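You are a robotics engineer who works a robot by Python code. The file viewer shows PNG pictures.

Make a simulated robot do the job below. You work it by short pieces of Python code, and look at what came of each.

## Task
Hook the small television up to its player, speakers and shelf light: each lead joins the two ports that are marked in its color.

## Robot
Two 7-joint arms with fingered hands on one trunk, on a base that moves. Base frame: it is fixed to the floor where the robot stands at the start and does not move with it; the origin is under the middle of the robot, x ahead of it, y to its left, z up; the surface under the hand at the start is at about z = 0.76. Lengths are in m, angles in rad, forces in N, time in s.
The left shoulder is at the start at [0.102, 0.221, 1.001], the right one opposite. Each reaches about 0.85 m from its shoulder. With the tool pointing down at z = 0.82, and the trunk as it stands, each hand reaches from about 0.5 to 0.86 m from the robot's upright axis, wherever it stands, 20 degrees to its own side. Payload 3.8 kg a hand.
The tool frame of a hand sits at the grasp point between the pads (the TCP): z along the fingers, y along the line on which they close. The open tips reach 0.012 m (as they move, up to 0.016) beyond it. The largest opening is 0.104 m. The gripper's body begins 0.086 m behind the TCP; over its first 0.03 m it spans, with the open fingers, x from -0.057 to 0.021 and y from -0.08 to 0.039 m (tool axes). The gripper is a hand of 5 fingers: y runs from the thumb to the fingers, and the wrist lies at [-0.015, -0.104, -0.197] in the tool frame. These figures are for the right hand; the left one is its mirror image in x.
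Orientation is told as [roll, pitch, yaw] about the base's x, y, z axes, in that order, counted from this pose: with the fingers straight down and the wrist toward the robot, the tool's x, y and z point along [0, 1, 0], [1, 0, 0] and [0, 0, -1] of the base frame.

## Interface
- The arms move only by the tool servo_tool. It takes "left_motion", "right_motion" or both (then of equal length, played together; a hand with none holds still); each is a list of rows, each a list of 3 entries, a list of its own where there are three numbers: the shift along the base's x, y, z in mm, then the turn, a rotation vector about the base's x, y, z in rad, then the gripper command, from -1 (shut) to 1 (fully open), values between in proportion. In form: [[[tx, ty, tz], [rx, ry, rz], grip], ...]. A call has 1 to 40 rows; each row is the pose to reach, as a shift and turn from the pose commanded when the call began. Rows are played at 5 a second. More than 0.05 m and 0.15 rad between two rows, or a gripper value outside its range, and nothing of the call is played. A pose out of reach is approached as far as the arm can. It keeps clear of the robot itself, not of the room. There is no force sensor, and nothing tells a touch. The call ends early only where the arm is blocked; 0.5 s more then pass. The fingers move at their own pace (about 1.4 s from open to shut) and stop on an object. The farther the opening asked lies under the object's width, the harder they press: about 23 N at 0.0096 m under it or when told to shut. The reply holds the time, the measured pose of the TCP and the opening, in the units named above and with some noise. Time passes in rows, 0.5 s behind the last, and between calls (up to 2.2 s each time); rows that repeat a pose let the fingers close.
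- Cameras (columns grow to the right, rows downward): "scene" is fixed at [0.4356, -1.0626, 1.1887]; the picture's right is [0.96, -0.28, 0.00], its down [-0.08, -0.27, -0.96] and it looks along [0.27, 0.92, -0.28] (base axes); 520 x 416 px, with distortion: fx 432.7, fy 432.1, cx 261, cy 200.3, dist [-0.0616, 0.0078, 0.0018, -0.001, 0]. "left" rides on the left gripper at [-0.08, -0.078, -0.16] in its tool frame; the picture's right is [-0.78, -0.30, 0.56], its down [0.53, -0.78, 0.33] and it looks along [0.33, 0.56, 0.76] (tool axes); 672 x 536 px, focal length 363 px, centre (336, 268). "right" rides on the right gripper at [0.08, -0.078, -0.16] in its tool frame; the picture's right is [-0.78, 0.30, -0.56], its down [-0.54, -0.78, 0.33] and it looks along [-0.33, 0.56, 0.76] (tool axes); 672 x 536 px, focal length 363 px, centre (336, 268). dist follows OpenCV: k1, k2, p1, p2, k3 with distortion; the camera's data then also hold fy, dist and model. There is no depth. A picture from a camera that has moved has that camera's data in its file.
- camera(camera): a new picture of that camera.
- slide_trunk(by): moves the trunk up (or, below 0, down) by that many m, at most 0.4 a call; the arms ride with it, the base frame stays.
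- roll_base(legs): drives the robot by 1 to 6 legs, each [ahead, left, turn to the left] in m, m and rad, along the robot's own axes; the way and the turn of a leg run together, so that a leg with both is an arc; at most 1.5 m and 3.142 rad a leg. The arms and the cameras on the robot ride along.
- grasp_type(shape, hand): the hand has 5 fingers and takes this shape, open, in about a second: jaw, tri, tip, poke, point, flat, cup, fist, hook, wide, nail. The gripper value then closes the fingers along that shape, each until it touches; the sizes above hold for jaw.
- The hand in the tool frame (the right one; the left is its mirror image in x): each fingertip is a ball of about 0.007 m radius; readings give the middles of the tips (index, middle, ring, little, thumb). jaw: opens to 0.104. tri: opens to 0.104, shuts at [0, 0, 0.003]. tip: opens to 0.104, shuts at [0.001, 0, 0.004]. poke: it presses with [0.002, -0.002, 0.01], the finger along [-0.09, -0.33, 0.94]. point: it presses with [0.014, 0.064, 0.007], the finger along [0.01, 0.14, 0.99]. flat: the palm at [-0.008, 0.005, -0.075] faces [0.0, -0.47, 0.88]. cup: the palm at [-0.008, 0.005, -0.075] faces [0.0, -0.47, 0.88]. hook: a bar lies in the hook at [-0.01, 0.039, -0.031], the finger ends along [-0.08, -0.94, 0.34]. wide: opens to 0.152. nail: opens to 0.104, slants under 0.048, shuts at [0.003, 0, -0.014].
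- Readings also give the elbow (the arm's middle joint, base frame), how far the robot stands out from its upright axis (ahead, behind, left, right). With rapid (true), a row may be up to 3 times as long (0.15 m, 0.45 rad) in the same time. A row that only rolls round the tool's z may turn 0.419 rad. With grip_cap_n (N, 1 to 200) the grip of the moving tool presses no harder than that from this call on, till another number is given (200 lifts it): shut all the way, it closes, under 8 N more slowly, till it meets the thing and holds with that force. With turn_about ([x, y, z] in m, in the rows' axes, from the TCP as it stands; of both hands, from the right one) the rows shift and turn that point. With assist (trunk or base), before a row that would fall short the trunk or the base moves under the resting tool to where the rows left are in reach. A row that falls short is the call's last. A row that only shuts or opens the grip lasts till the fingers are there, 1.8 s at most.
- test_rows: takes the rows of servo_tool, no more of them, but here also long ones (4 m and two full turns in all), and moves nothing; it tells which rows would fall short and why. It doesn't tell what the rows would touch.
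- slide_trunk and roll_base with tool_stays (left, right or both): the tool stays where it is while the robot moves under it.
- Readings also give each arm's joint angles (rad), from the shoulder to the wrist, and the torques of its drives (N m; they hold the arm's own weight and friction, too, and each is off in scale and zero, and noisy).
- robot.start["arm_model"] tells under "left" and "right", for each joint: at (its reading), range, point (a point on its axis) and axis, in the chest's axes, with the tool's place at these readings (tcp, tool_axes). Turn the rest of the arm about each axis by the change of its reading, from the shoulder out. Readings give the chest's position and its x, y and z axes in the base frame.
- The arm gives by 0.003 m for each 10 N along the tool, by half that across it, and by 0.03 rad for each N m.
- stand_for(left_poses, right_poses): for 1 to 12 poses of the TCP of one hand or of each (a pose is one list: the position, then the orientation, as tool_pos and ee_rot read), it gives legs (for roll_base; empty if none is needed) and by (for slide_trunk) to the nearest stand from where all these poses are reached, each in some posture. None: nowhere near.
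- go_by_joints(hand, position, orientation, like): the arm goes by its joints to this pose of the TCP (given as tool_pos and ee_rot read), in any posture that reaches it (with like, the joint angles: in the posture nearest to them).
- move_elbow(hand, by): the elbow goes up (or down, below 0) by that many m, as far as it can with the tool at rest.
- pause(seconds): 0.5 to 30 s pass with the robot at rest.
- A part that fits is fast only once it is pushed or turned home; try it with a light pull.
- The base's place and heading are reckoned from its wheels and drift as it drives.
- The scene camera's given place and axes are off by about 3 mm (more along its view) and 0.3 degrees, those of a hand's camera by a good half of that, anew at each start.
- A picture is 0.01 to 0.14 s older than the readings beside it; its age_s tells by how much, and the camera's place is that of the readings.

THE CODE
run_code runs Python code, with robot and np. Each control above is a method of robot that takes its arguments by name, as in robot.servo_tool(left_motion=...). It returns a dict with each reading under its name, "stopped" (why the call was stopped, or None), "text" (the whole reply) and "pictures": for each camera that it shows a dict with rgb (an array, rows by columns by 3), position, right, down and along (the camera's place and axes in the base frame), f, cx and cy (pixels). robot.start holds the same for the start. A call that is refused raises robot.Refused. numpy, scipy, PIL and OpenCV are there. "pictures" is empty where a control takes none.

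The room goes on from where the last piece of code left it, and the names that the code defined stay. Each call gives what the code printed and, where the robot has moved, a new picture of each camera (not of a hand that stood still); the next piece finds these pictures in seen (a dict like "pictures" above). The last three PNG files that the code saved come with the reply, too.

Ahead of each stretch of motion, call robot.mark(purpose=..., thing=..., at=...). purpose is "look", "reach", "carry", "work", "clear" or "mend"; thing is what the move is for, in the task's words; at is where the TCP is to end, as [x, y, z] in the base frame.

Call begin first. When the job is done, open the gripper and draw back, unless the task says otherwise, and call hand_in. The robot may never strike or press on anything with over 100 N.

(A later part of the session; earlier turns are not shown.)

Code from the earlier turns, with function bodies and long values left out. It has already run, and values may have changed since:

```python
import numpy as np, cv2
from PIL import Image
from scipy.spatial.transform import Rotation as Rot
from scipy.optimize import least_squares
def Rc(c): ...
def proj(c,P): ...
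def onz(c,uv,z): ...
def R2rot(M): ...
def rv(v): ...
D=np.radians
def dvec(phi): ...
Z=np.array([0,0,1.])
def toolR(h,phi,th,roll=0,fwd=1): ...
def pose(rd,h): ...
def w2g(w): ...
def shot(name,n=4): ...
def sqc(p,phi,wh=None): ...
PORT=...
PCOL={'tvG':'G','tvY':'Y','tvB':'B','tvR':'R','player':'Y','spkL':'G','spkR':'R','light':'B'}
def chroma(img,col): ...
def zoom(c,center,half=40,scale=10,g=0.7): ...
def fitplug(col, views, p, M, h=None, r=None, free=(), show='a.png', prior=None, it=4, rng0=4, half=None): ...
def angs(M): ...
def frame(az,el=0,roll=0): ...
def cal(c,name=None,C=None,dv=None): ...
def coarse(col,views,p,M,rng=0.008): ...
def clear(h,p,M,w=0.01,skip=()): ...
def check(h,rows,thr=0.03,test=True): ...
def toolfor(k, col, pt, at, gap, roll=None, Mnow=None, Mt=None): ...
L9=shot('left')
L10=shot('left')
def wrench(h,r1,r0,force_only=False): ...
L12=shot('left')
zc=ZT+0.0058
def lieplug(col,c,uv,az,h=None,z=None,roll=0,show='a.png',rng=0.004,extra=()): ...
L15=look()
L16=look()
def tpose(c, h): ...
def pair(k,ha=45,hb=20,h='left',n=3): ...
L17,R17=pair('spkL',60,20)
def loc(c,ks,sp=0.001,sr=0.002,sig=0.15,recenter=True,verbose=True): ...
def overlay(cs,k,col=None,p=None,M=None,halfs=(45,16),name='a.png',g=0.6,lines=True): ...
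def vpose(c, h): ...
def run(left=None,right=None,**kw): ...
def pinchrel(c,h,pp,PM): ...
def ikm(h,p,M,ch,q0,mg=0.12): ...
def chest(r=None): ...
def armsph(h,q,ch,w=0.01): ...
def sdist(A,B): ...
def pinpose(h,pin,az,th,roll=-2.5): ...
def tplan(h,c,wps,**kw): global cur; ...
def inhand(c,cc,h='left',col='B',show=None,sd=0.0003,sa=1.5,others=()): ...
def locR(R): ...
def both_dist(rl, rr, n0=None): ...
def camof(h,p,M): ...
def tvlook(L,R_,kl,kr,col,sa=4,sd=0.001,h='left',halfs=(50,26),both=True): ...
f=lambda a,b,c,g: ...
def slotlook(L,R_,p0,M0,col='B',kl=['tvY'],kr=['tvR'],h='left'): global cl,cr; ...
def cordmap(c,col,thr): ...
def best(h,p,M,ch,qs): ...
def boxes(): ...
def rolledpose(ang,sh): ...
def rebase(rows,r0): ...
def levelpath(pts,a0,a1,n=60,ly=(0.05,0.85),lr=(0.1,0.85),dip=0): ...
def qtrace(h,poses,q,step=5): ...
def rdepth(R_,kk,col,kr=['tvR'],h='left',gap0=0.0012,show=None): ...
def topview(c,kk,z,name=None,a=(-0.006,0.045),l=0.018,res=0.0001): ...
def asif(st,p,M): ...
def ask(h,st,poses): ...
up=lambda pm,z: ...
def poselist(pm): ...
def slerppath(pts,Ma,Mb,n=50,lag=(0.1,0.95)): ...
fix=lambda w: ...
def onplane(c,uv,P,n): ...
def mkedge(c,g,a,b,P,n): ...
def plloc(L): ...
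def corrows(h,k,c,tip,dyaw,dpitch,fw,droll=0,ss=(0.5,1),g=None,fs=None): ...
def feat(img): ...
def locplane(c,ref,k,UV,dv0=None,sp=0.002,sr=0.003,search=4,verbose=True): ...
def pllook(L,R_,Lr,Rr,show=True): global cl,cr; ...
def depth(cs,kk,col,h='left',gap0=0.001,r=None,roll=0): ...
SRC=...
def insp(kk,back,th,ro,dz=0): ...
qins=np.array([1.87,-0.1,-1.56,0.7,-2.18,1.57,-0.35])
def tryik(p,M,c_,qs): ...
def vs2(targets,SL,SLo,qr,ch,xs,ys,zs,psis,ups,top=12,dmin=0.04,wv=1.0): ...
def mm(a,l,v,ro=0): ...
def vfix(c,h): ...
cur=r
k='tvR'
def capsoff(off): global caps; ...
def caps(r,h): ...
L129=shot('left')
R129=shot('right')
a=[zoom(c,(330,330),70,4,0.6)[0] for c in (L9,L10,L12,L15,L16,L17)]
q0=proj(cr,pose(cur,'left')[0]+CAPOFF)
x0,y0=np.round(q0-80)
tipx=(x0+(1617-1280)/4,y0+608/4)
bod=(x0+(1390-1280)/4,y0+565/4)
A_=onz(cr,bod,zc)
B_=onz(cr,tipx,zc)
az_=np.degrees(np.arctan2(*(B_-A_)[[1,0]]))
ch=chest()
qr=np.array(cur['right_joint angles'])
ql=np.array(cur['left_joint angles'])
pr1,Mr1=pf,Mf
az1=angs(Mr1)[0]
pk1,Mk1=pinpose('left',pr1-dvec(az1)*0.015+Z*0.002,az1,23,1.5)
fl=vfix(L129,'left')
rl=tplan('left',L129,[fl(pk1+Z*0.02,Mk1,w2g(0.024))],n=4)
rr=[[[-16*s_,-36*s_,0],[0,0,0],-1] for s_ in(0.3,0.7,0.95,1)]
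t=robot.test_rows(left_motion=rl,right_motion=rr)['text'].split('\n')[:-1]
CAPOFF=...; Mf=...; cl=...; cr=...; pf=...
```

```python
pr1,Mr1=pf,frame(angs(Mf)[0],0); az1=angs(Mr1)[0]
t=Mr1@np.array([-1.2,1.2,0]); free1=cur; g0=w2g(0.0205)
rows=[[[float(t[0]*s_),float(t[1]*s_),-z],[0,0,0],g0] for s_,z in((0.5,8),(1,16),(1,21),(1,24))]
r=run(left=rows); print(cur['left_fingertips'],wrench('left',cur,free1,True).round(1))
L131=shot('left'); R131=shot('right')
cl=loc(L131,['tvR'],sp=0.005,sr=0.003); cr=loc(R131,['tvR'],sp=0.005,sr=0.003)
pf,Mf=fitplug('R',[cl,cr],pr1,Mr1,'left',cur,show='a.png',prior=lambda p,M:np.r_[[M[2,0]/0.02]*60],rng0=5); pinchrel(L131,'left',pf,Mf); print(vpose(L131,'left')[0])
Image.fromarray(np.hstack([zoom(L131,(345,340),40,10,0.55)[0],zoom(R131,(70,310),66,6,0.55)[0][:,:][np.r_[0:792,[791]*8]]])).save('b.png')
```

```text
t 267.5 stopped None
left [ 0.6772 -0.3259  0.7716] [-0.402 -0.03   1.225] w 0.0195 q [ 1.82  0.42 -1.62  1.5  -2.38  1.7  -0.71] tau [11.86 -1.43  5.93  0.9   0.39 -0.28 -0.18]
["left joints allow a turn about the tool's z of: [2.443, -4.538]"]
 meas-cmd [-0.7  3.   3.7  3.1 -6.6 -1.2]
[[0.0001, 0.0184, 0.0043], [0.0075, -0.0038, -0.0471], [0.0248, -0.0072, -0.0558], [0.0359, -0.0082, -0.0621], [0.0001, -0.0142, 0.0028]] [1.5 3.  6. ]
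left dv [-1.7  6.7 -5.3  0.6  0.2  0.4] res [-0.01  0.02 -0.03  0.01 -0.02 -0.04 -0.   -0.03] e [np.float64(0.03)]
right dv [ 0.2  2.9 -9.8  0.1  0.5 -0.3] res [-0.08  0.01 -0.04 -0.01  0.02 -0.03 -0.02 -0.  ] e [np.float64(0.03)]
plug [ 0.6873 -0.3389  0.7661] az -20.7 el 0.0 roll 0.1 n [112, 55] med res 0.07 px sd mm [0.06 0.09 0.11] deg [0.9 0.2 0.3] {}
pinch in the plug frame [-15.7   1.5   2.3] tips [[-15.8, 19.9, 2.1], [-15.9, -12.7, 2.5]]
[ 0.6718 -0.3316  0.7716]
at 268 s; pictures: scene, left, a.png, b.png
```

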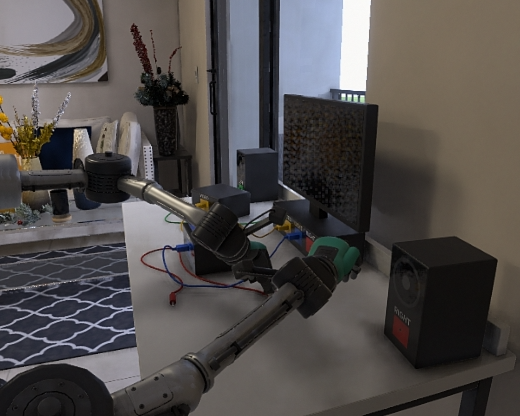

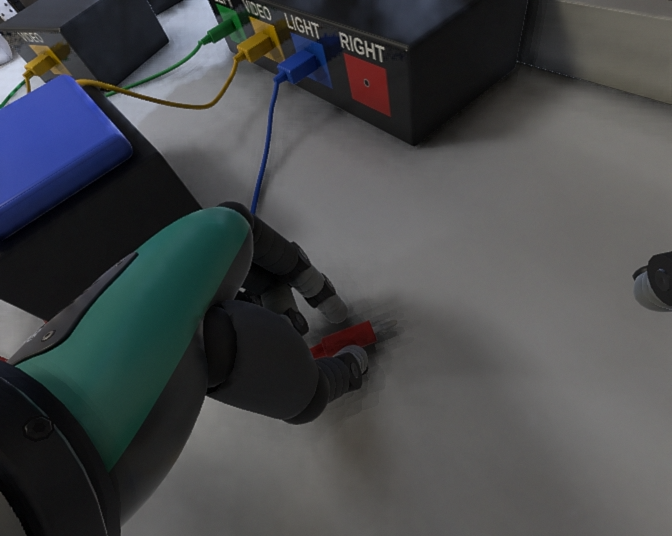

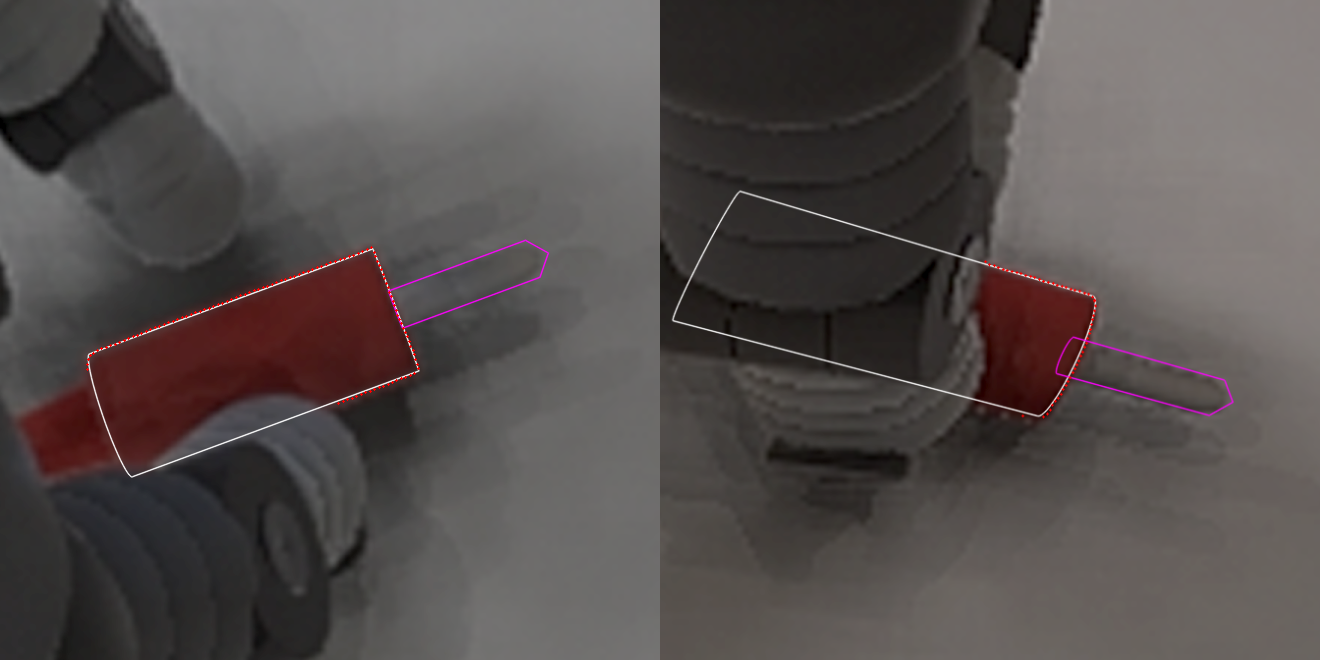

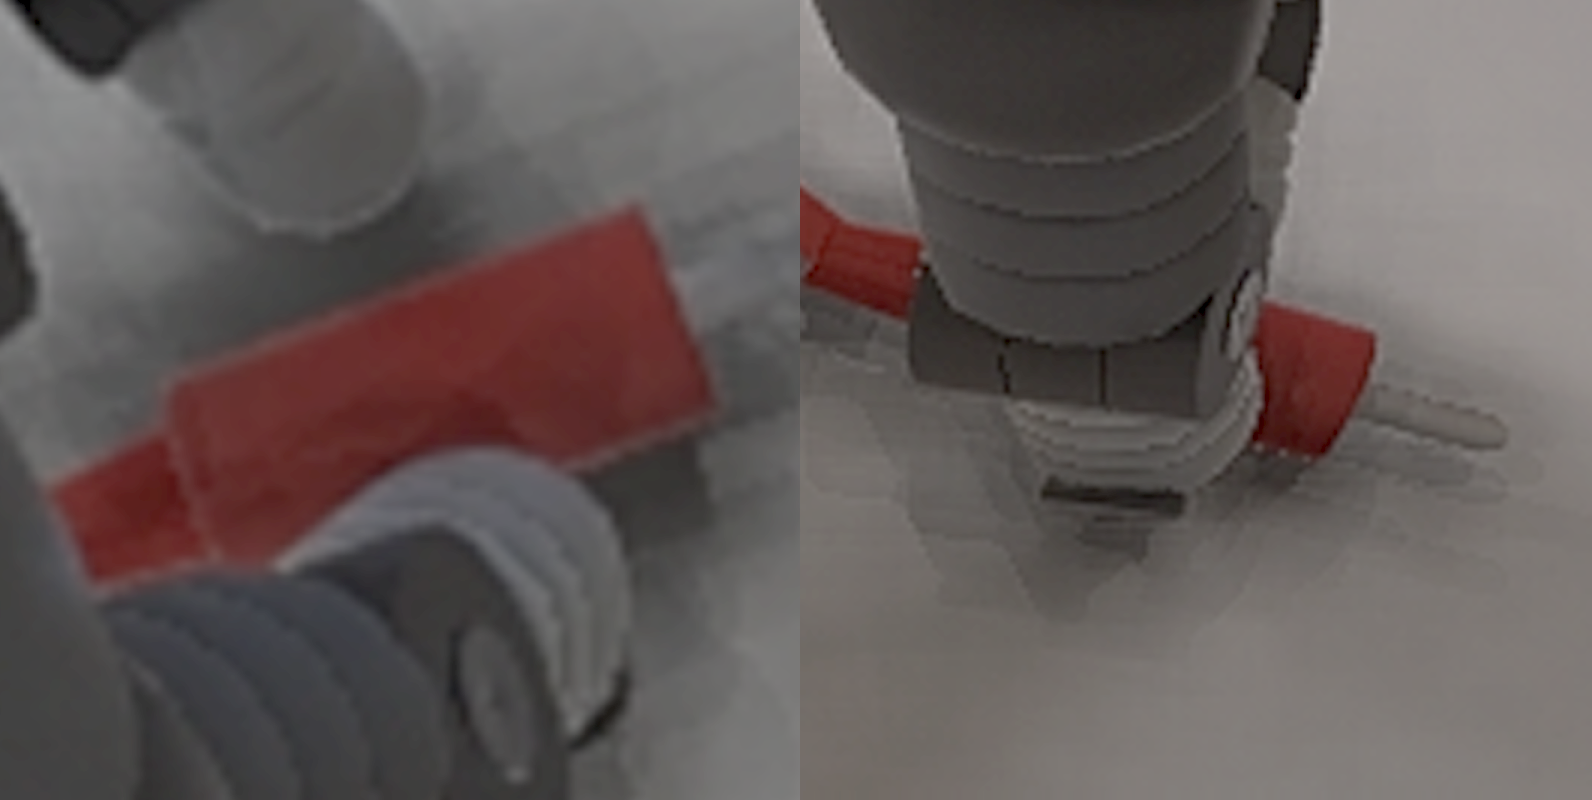

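```python
t=[float(a) for a in Mr1@np.array([0.3,-1.5,0.3])]
r=run(left=[[t,[0,0,0],w2g(0.016)],[t,[0,0,0],w2g(0.016)],[t,[0,0,0],-1]]+[[t,[0,0,0],-1]]*6,grip_cap_n=4); print(cur['left_width'],cur['left_fingertips'],wrench('left',cur,free1,True).round(1))
L132=shot('left'); R132=shot('right')
cl=loc(L132,['tvR'],sp=0.005,sr=0.003); cr=loc(R132,['tvR'],sp=0.005,sr=0.003)
pf,Mf=fitplug('R',[cl,cr],pf,Mr1,'left',cur,show=None,prior=lambda p,M:np.r_[[M[2,0]/0.02]*60],rng0=5); pinchrel(L132,'left',pf,Mf); print(vpose(L132,'left')[0])
Image.fromarray(np.hstack([zoom(L132,(345,340),40,10,0.55)[0],zoom(R132,(70,310),66,6,0.55)[0][:,:][np.r_[0:792,[791]*8]]])).save('b.png')
```

```text
t 269.5 stopped None
left [ 0.6762 -0.3296  0.7709] [-0.403 -0.027  1.223] w 0.0156 q [ 1.82  0.41 -1.62  1.5  -2.38  1.7  -0.71] tau [12.26 -0.02  5.9  -0.55 -0.32  0.29 -0.04]
["left joints allow a turn about the tool's z of: [2.443, -4.538]"]
 meas-cmd [-1.4  0.8  2.7 -0.  -6.5 -3.2]
0.0156 [[-0.0012, 0.0119, 0.0032], [0.0077, -0.0028, -0.0538], [0.0259, -0.0065, -0.0621], [0.0364, -0.0058, -0.0675], [-0.0005, -0.011, 0.0026]] [-0.3 -0.4  4.9]
left dv [ 0.1  8.7 -4.5  0.9  0.1  0.2] res [-0.    0.02 -0.02 -0.01 -0.03 -0.04 -0.01  0.  ] e [np.float64(0.02)]
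right dv [ 0.2  2.9 -9.9  0.2  0.4 -0.5] res [-0.09  0.01 -0.05 -0.01  0.03 -0.02 -0.02  0.01] e [np.float64(0.03)]
plug [ 0.6871 -0.3399  0.7659] az -20.3 el 0.0 roll -0.1 n [106, 58] med res 0.07 px sd mm [0.07 0.1  0.12] deg [0.9 0.2 0.3] {}
pinch in the plug frame [-15.3  -0.3   2.1] tips [[-14.4, 11.6, 3.2], [-15.1, -11.3, 2.8]]
[ 0.6713 -0.3345  0.7713]
at 270 s; pictures: scene, left, b.png
```

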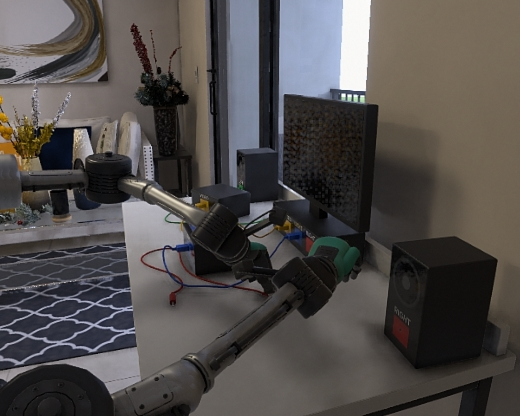

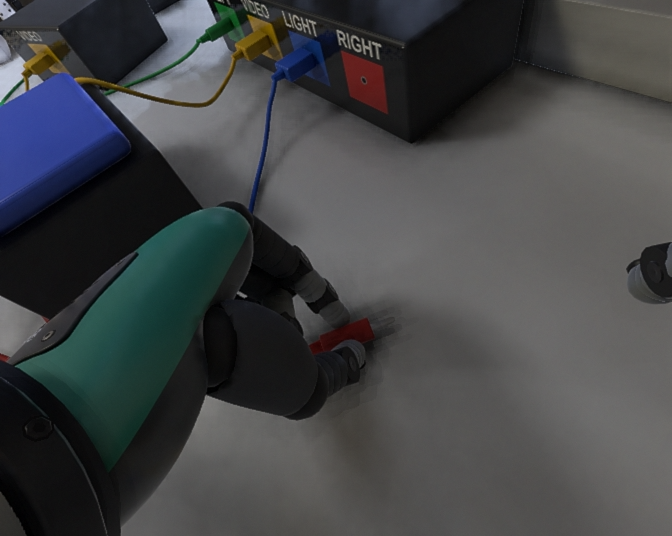

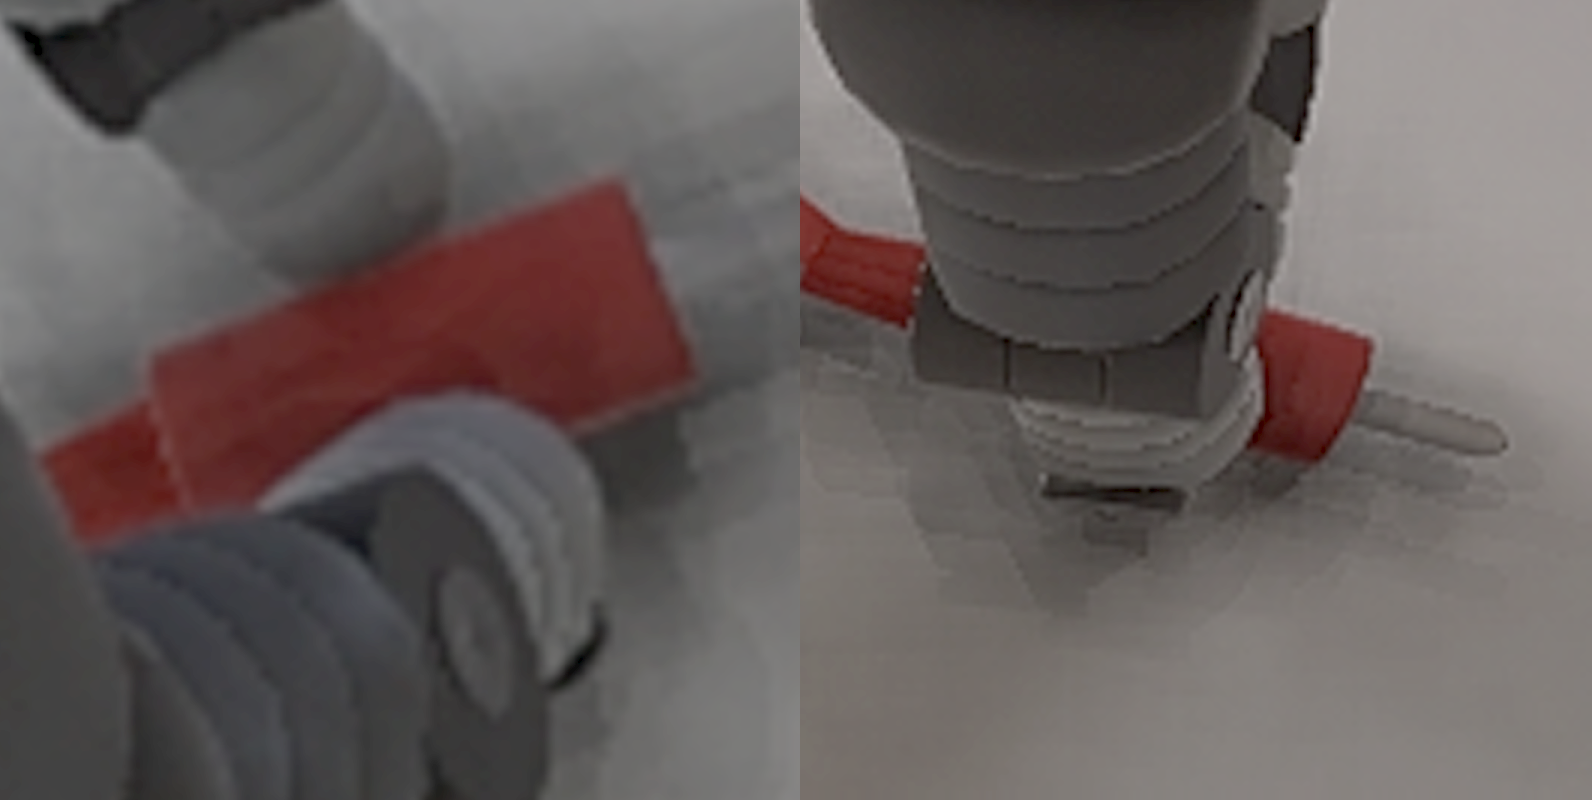

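```python
pv,Mv=vpose(L132,'left'); PT=Mv.T@(pf-pv); MT=Mv.T@frame(angs(Mf)[0],0); print(PT*1000,MT[:,0])
robot.mark(purpose='carry',thing='red lead plug to the TV',at=[0.766,-0.2,0.803])
rows=[[[0,0,z],[0,0,0],-1] for z in(2,4,7,12,17)]
r=run(left=rows); print(cur['left_width'],cur['left_fingertips'],wrench('left',cur,free1,True).round(1))
L133=shot('left'); R133=shot('right')
Image.fromarray(np.hstack([zoom(L132,(345,340),40,8,0.55)[0],zoom(L133,(345,340),40,8,0.55)[0],zoom(R133,(60,290),64,5,0.55)[0]])).save('b.png')
```

```text
[-13.2324   0.099   11.4609] [-0.9202 -0.0082  0.3914]
t 270.9 stopped None
left [ 0.6776 -0.3295  0.7849] [-0.399 -0.028  1.225] w 0.0132 q [ 1.84  0.41 -1.61  1.5  -2.37  1.72 -0.72] tau [15.49 -0.3   7.83 -0.28 -0.9   0.26  0.  ]
["left joints allow a turn about the tool's z of: [2.094, -4.538]"]
 meas-cmd [-0.   0.9 -0.3  2.3 -3.1 -1.1]
0.0132 [[-0.0014, 0.0129, 0.0044], [0.0081, -0.0038, -0.0539], [0.0252, -0.0057, -0.0612], [0.0377, -0.0068, -0.0672], [-0.0007, -0.0109, 0.002]] [ 0.4  0.3 -0.4]
at 271 s; pictures: scene, left, b.png
```

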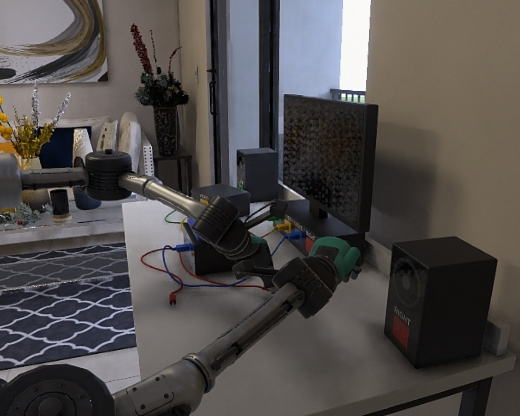

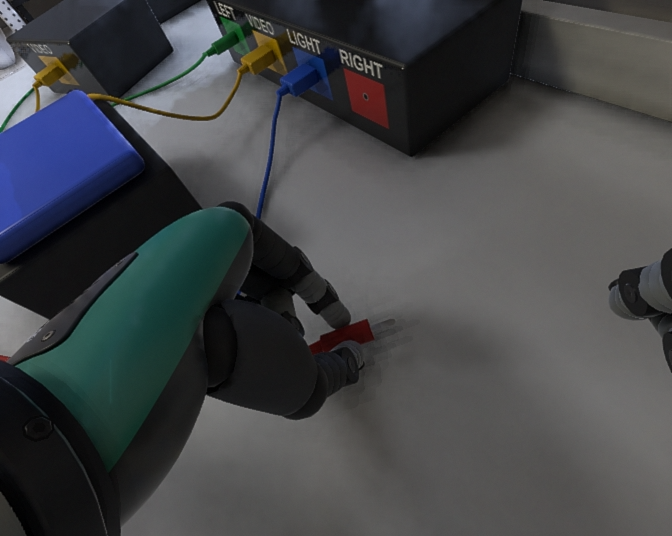

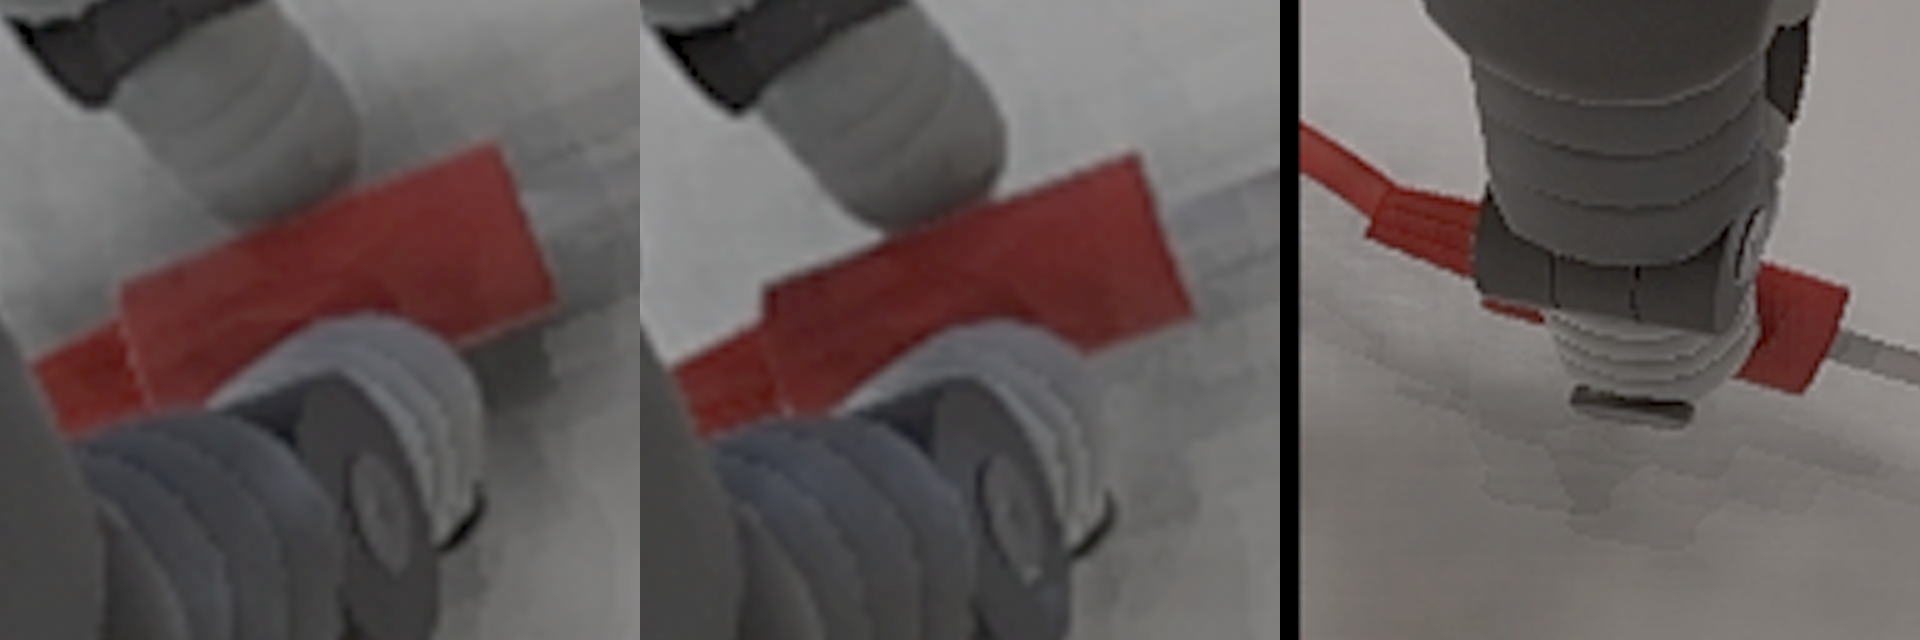

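```python
cl=loc(L133,['tvR'],sp=0.005,sr=0.003,verbose=False); cr=loc(R133,['tvR'],sp=0.005,sr=0.003,verbose=False)
p1,M1=inhand(L133,cl,'left','R',sd=0.002,sa=4,others=[cr]); pinchrel(L133,'left',p1,M1)
pv,Mv=vpose(L133,'left'); PT=Mv.T@(p1-pv); MT=Mv.T@M1; fl=vfix(L133,'left')
pe,Me=toolfor(k,'R',PT,MT[:,0],0.009,Mnow=toolR('left',PORT[k][1],23,-6)); print(pe,R2rot(Me))
way=[pinpose('left',P,a,23,r_) for P,a,r_ in(([0.715,-0.302,0.795],-11,-2),([0.750,-0.252,0.801],-1,-5))]
rl=tplan('left',L133,[fl(*w) for w in way]+[fl(pe,Me)],vmax=0.021,wmax=0.11)
cs=[min(v[0] for kk,v in clear('left',pv+np.array(t)/1000,rv(w)@Mv,0.012).items() if kk!='table') for t,w,g in rl]; print(np.round(cs,3))
both_dist(rl,[[[0,0,0],[0,0,0],-1]]*len(rl)); t=robot.test_rows(left_motion=rl)['text'].split('\n')[:-1]; print(t)
if min(cs)>0.014 and 'every row' in t[0]:
    r=run(left=rl); print(cur['left_width'],cur['left_fingertips'])
    L134,R134=pair(k,50,26)
```

```text
plug [ 0.6869 -0.341   0.7788] az -21.1 el 0.3 roll 0.1 n [88, 48] med res 0.06 px sd mm [0.05 0.07 0.11] deg [0.7 0.4 0. ] {}
in hand shift [-0.47 -0.81  0.09] [ 0.  -0.4 -0.8]
pinch in the plug frame [-14.8   0.3   2.2] tips [[-13.5, 13.3, 2.2], [-14.5, -10.6, 3.5]]
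[ 0.7637 -0.2029  0.8051] [-0.3918  0.1046  1.6382]
[0.076 0.07  0.061 0.052 0.042 0.033 0.027 0.027 0.03  0.03 ]
arm distance [0.03 0.04 0.05 0.07 0.07 0.07 0.08 0.09 0.1  0.1 ]
end q [ 1.82  0.31 -1.42  0.83 -2.36  1.63 -0.88] [ 1.52  0.46 -1.18  1.19  1.84 -0.37 -0.68]
['every row is in reach']
t 273.4 stopped None
left [ 0.7695 -0.1975  0.8082] [-0.391  0.11   1.636] w 0.0087 q [ 1.87  0.33 -1.52  0.84 -2.26  1.61 -0.85] tau [17.66  0.01  5.06  0.24 -0.88  0.04  0.04]
["left joints allow a turn about the tool's z of: [1.92, -0.349]"]
 meas-cmd [-0.   0.8  1.9 -0.3 -1.7 -4.1]
0.0087 [[-0.0012, 0.0114, 0.0037], [0.0085, -0.0046, -0.048], [0.0253, -0.0079, -0.056], [0.0363, -0.0092, -0.063], [-0.0001, -0.0107, 0.0023]]
at 274 s; pictures: scene, left, c.png
```

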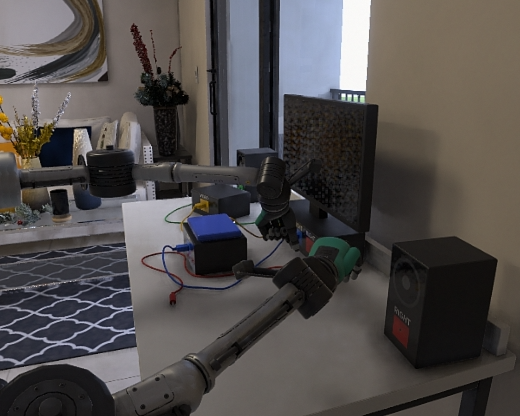

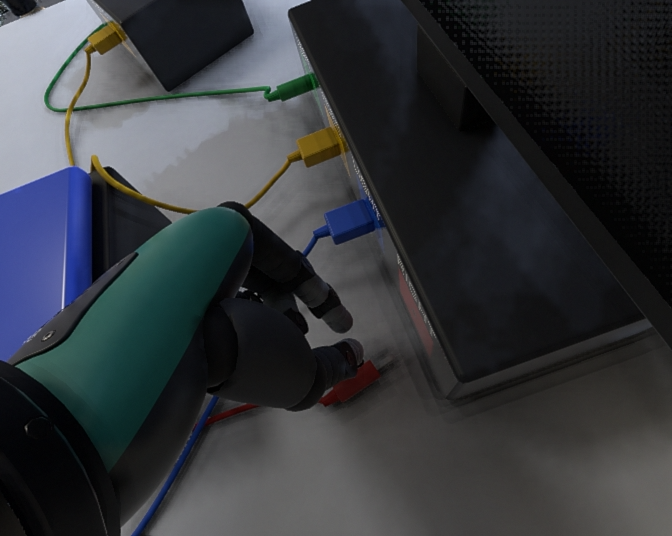

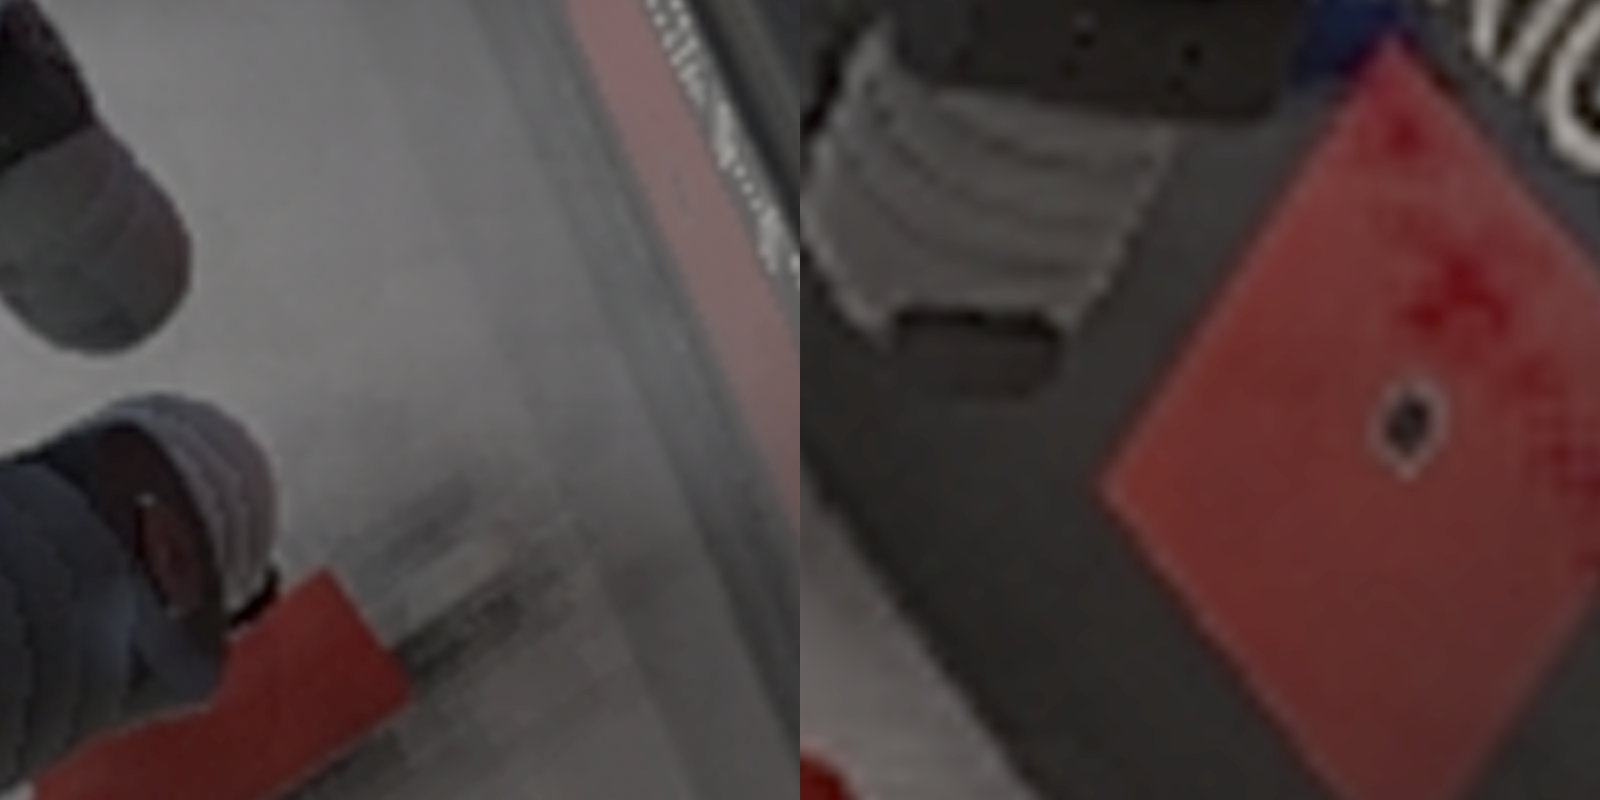

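```python
from scipy.special import ndtr
def locquad(c,k,dv0,sp=0.002,sr=0.002,sg=0.75,mask=None,verbose=True,mg=5):
    ch=chroma(c['rgb'],PCOL[k]); Q=sqc(*PORT[k]); q=proj(cal(c,dv=dv0),Q)
    def dist(q,P):
        t=np.roll(q,-1,0)-q; n=np.c_[-t[:,1],t[:,0]]/np.linalg.norm(t,axis=1)[:,None]; n*=np.sign(np.sum(n*(q-q.mean(0)),1))[:,None]
        return ((P[:,None]-q[None])*n[None]).sum(-1)
    x0,y0=np.floor(q.min(0)-12).astype(int); x1,y1=np.ceil(q.max(0)+12).astype(int); ys,xs=np.mgrid[y0:y1,x0:x1]; P=np.c_[xs.ravel(),ys.ravel()].astype(float); v=ch[ys,xs].ravel()
    ok=np.ones(len(P),bool) if mask is None else ~mask[ys,xs].ravel()
    def cost(q,sel):
        m=ndtr(-(dist(q,P[sel])-0.12)/sg).prod(1); A=np.c_[np.ones(len(m)),m,m*(P[sel]-q.mean(0))[:,0]/20,m*(P[sel]-q.mean(0))[:,1]/20]; w=np.linalg.lstsq(A,v[sel],rcond=None)[0]; return (A@w-v[sel]),w
    sel=ok&(dist(q,P).max(1)<11)
    b=min((np.mean(cost(q+[dx,dy],sel)[0]**2),dx,dy) for dx in range(-6,7) for dy in range(-6,7))
    s=least_squares(lambda x:np.r_[((proj(cal(c,dv=x),Q)-q-b[1:])/0.5).ravel(),(x-dv0)[:3]/sp,(x-dv0)[3:]/sr],np.array(dv0),x_scale=1e-3)
    sel=ok&(dist(proj(cal(c,dv=s.x),Q),P).max(1)<mg); r0,w=cost(proj(cal(c,dv=s.x),Q),sel); sc=0.25*abs(w[1])
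    s=least_squares(lambda x:np.r_[cost(proj(cal(c,dv=x),Q),sel)[0]/sc,(x-dv0)[:3]/sp,(x-dv0)[3:]/sr],s.x,x_scale=1e-3,loss='soft_l1'); c['dv']=s.x
    if verbose: print(c['name'],'dv',(s.x*1000).round(1),'shift',b[1:],'rms/amp %.2f'%(np.std(s.fun[:-6])*0.25),'vis-odo',((vpose(c,c['name'])[0]-tpose(c,c['name'])[0])*1000).round(1))
    return cal(c)
def dvfor(c,off): return np.r_[Rc(c)@np.array(off),0,0,0]
OFFL=np.array([-0.0052,-0.0055,-0.0003])
cl=locquad(L134,k,dvfor(L134,OFFL)); cr=loc(R134,['tvR'],sp=0.005,sr=0.003)
A_=onz(cl,(335,395),0.7658); B_=onz(cl,(392,362),0.7658); az_=np.degrees(np.arctan2(*(B_-A_)[[1,0]])); print(A_,B_,az_)
pf,Mf=lieplug('R',L134,(357,382),az_,None,show=None,rng=0.004,z=0.7658)
pf,Mf=fitplug('R',[cl,cr],pf,Mf,'left',cur,show='b.png',prior=lambda p,M:np.r_[[M[2,0]/0.02]*60],rng0=4)
overlay([cl,cr],k,'R',pf,Mf,halfs=(80,80),name='a.png')
S3=shot('scene',6); im,T=zoom(S3,(240,265),80,7,0.6); Image.fromarray(im).save('c.png')
```

```text
left dv [-5.8  8.6 -2.6  0.5 -1.3 -0.5] shift (4, -4) rms/amp 0.07 vis-odo [-7.9 -7.1 -0.3]
right dv [-0.6  3.4 -9.1  0.2  0.3  0.6] res [-0.01  0.07 -0.07  0.02 -0.04 -0.09  0.01 -0.03] e [np.float64(0.03)]
[ 0.7453 -0.2253  0.7658] [ 0.7841 -0.2168  0.7658] 12.266646104012548
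plug [ 0.773  -0.2169  0.7658] az 16.6 el 0.0 roll 0.0 n [125] med res 0.00 px sd mm [0.06 0.06 0.06] deg [0.9 0.2 0.3] {}
plug [ 0.773  -0.217   0.7666] az 16.7 el -0.0 roll -0.0 n [104, 95] med res 0.05 px sd mm [0.06 0.07 0.09] deg [0.9 0.2 0.3] {}
at 274 s; pictures: b.png, a.png, c.png
```

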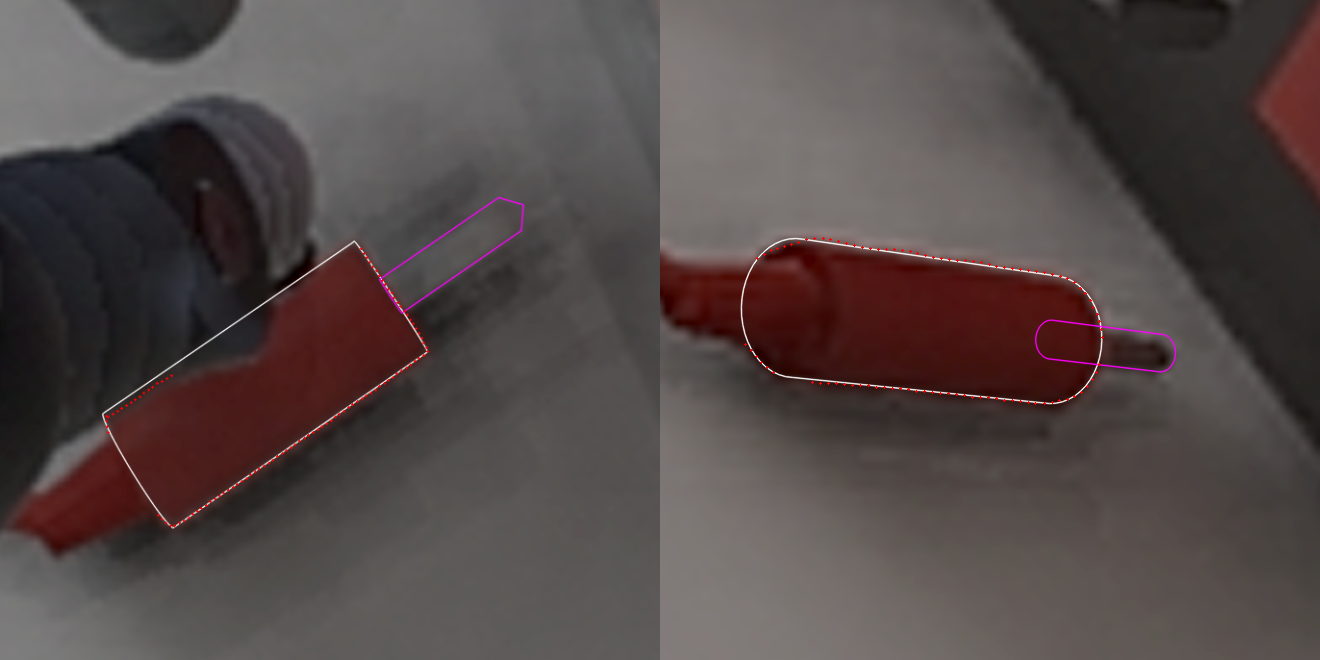

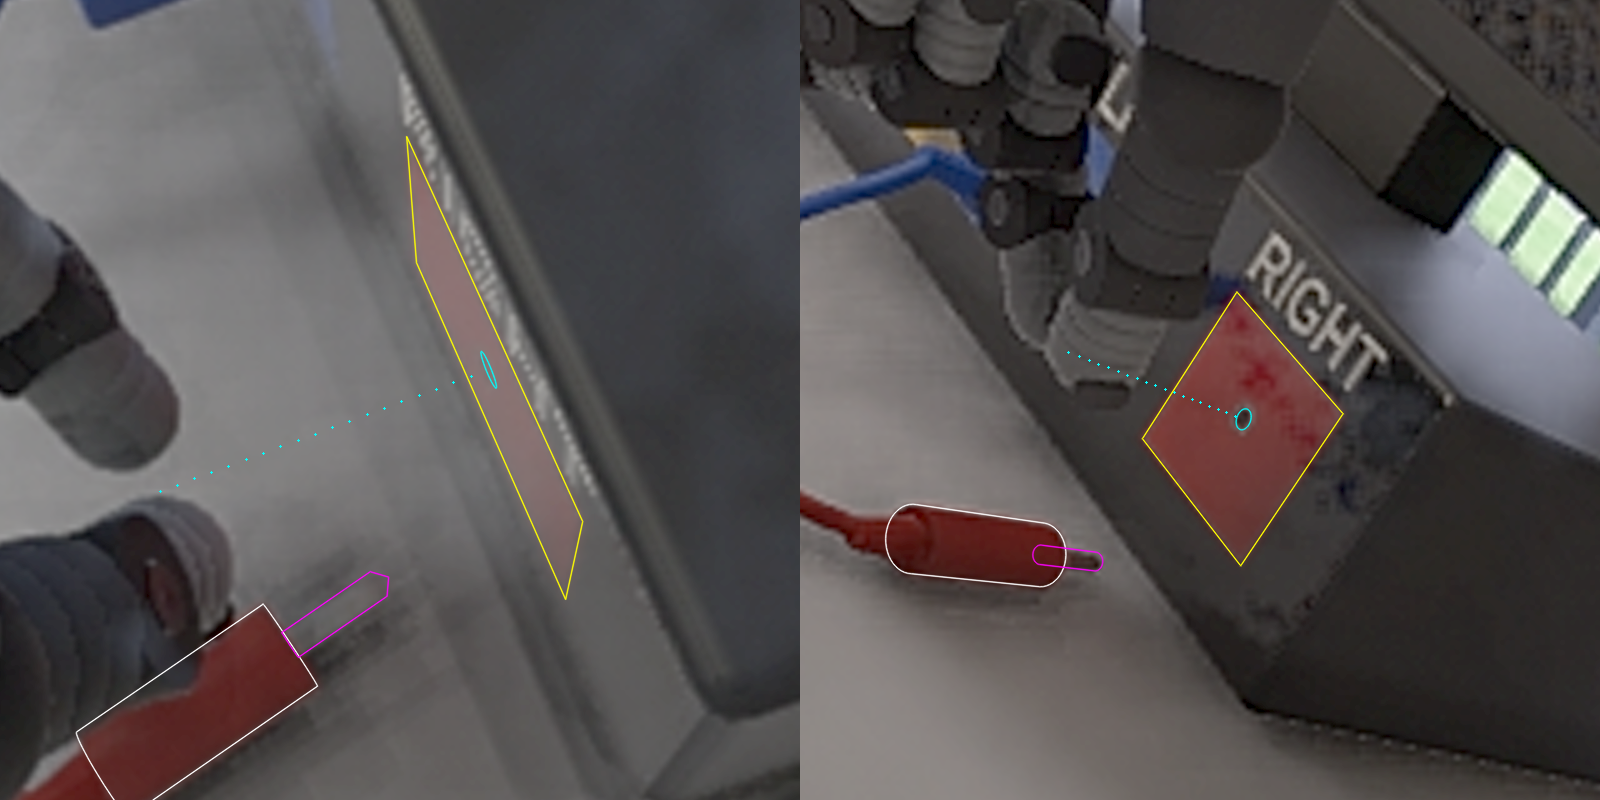

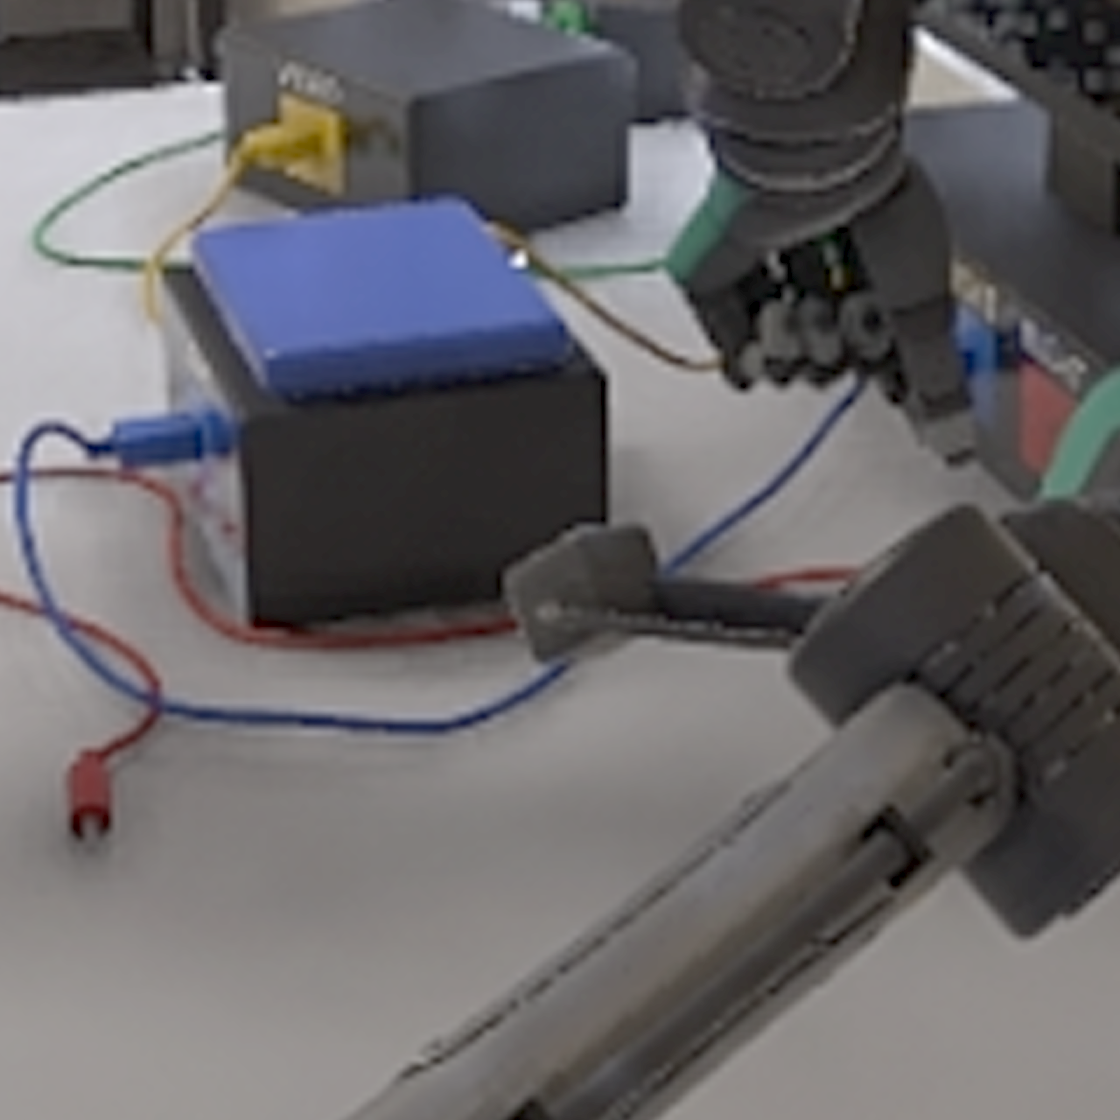

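```python
def handfit(c,col,PT0,ax0):
    # plug in the tool frame from the hand's own camera, range held
    cc=dict(cal({k_:v for k_,v in c.items() if k_!='dv'})); p,M=tpose(c,'left'); a=M@ax0; M0=frame(*angs(np.c_[a,a,a])[:2]); p0=p+M@PT0; o=cc['position']
    p0=coarse(col,[cc],p0,M0,0.003); r0=np.linalg.norm(p+M@PT0-o); p0=o+(p0-o)/np.linalg.norm(p0-o)*r0
    import io,contextlib
    with contextlib.redirect_stdout(io.StringIO()):
        pp,PM=fitplug(col,[cc],p0,M0,'left',c['cur'],show=None,prior=lambda q,N:np.r_[[(np.linalg.norm(q-o)-r0)/0.0002]*20,np.tile(Rot.from_matrix(M0.T@N).as_rotvec()/D(8),20)])
    mid=pp-0.014*PM[:,0]; return ((mid-p)@M*1000).round(2),(PM[:,0]@M).round(3)
keep=CAPOFF; CAPOFF=np.zeros(3)
for grp,col,th in(((15,16,17,18),'G',19),((34,35,36,37,38),'G',35),((122,123,124),'R',31),((132,133),'R',23),((128,),'R',33)):
    ax0=np.array([-np.cos(D(th)),0,np.sin(D(th))]); PT0=np.array([-0.001,-0.001,0.006])+ax0*(0.014 if grp[0]!=15 else 0.008)
    for i in grp:
        c=globals()['L%d'%i]; print(i,c['cur']['clock'],*handfit(c,col,PT0,ax0))
CAPOFF=keep
```

```text
15 35.2 [ 1.35 -0.74  4.78] [-0.943  0.179  0.28 ]
16 36.9 [ 1.75 -0.73  5.42] [-0.959  0.13   0.252]
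17 38.5 [ 1.53 -1.08  4.89] [-0.944  0.155  0.29 ]
18 39.6 [ 1.78 -1.15  4.76] [-0.943  0.133  0.305]
34 68.3 [-0.11 -2.4   6.08] [-0.808 -0.014  0.588]
35 69.6 [ 0.94 -2.46  5.99] [-0.803 -0.075  0.591]
36 73.0 [ 0.13 -2.62  5.78] [-0.804  0.018  0.594]
37 73.9 [-0.15 -2.69  6.43] [-0.819 -0.005  0.574]
38 75.1 [ 0.29 -2.71  6.05] [-0.806 -0.02   0.591]
122 252.3 [ 0.02 -1.27  5.65] [-0.84  -0.058  0.539]
123 253.5 [-0.07 -1.39  5.99] [-0.852 -0.05   0.521]
124 254.8 [ 0.13 -1.04  6.42] [-0.866 -0.082  0.494]
132 269.5 [-0.44 -0.04  5.35] [-0.92  -0.005  0.391]
133 270.9 [ 0.04 -0.48  5.59] [-0.923 -0.023  0.385]
128 263.3 [ 1.32 -1.63  5.57] [-0.834 -0.052  0.549]
at 274 s; pictures: none, as the robot has not moved
```

```python
pr1,Mr1=pf,frame(angs(Mf)[0],0); az1=angs(Mr1)[0]
pk1,Mk1=pinpose('left',pr1-dvec(az1)*0.0175+Z*0.002,az1-2,24,1.5); print({a:(round(float(b[0]),3),b[1]) for a,b in clear('left',pk1,Mk1,0.022).items() if b[0]<0.05})
fl=vfix(L134,'left')
rl=tplan('left',L134,[fl(pk1+Z*0.017,Mk1,w2g(0.021))],n=4)
for r_,g in zip(rl,(0.016,0.021,0.021,0.021)): r_[2]=w2g(g)
both_dist(rl,[[[0,0,0],[0,0,0],-1]]*len(rl))
t=robot.test_rows(left_motion=rl+[[[rl[-1][0][0],rl[-1][0][1],rl[-1][0][2]-20],rl[-1][1],0]])['text'].split('\n')[:-1]; print(t)
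if 'every row' in t[0]:
    robot.mark(purpose='mend',thing='red lead plug that slipped from the pinch',at=[float(a) for a in pk1])
    r=run(left=rl); print(cur['left_width'],cur['left_fingertips'])
    L135=shot('left'); R135=shot('right')
    cl=locquad(L135,k,dvfor(L135,[-0.007,-0.0065,-0.0003])); cr=loc(R135,['tvR'],sp=0.005,sr=0.003)
    CAPOFF=vpose(L135,'left')[0]-pose(cur,'left')[0]; print(CAPOFF)
    pf,Mf=fitplug('R',[cl,cr],pr1,Mr1,'left',cur,show='a.png',prior=lambda p,M:np.r_[[M[2,0]/0.02]*60],rng0=4); pinchrel(L135,'left',pf,Mf); print(vpose(L135,'left')[0])
```

```text
{'light': (0.023, 18), 'tvbase': (0.037, 0), 'screen': (0.047, 23), 'table': (-0.001, 0), 'lighttop': (0.035, 18)}
arm distance [0.09 0.07 0.05 0.04]
end q [ 1.84  0.05 -1.6   0.49 -2.32  1.68 -0.75] [ 1.52  0.46 -1.18  1.19  1.84 -0.37 -0.68]
['every row is in reach']
t 275.0 stopped None
left [ 0.7617 -0.2183  0.7891] [-0.41  -0.028  1.831] w 0.0202 q [ 1.84  0.05 -1.6   0.5  -2.33  1.69 -0.74] tau [18.11 -0.35  3.12 -0.63 -0.81  0.31  0.11]
["left joints allow a turn about the tool's z of: [2.269, 0.0]"]
 meas-cmd [-0.8 -0.8  0.4  0.9  5.4 -1.7]
0.0202 [[0.0001, 0.0161, 0.004], [0.0095, -0.004, -0.046], [0.0255, -0.0076, -0.0544], [0.0366, -0.0093, -0.0616], [-0.0002, -0.0177, 0.0032]]
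left dv [-8.4  5.1 -8.6 -0.3 -7.  -0.1] shift (-2, 4) rms/amp 0.08 vis-odo [-6.4 -8.8  5.8]
right dv [  4.1   5.3 -19.   -2.1   3.4   8.2] res [ 0.16 -0.15  1.02  0.06 -0.04 -0.09 -0.26 -1.77] e [np.float64(0.38)]
[-0.0077 -0.0073  0.0044]
plug [ 0.7721 -0.2171  0.7648] az 16.0 el 0.0 roll 0.1 n [105, 75] med res 0.09 px sd mm [0.08 0.11 0.14] deg [0.9 0.2 0.3] {}
pinch in the plug frame [-18.3  -3.1  25.5] tips [[-17.9, 13.0, 25.4], [-18.6, -20.8, 25.4]]
[ 0.754  -0.2256  0.7935]
at 275 s; pictures: scene, left, a.png
```

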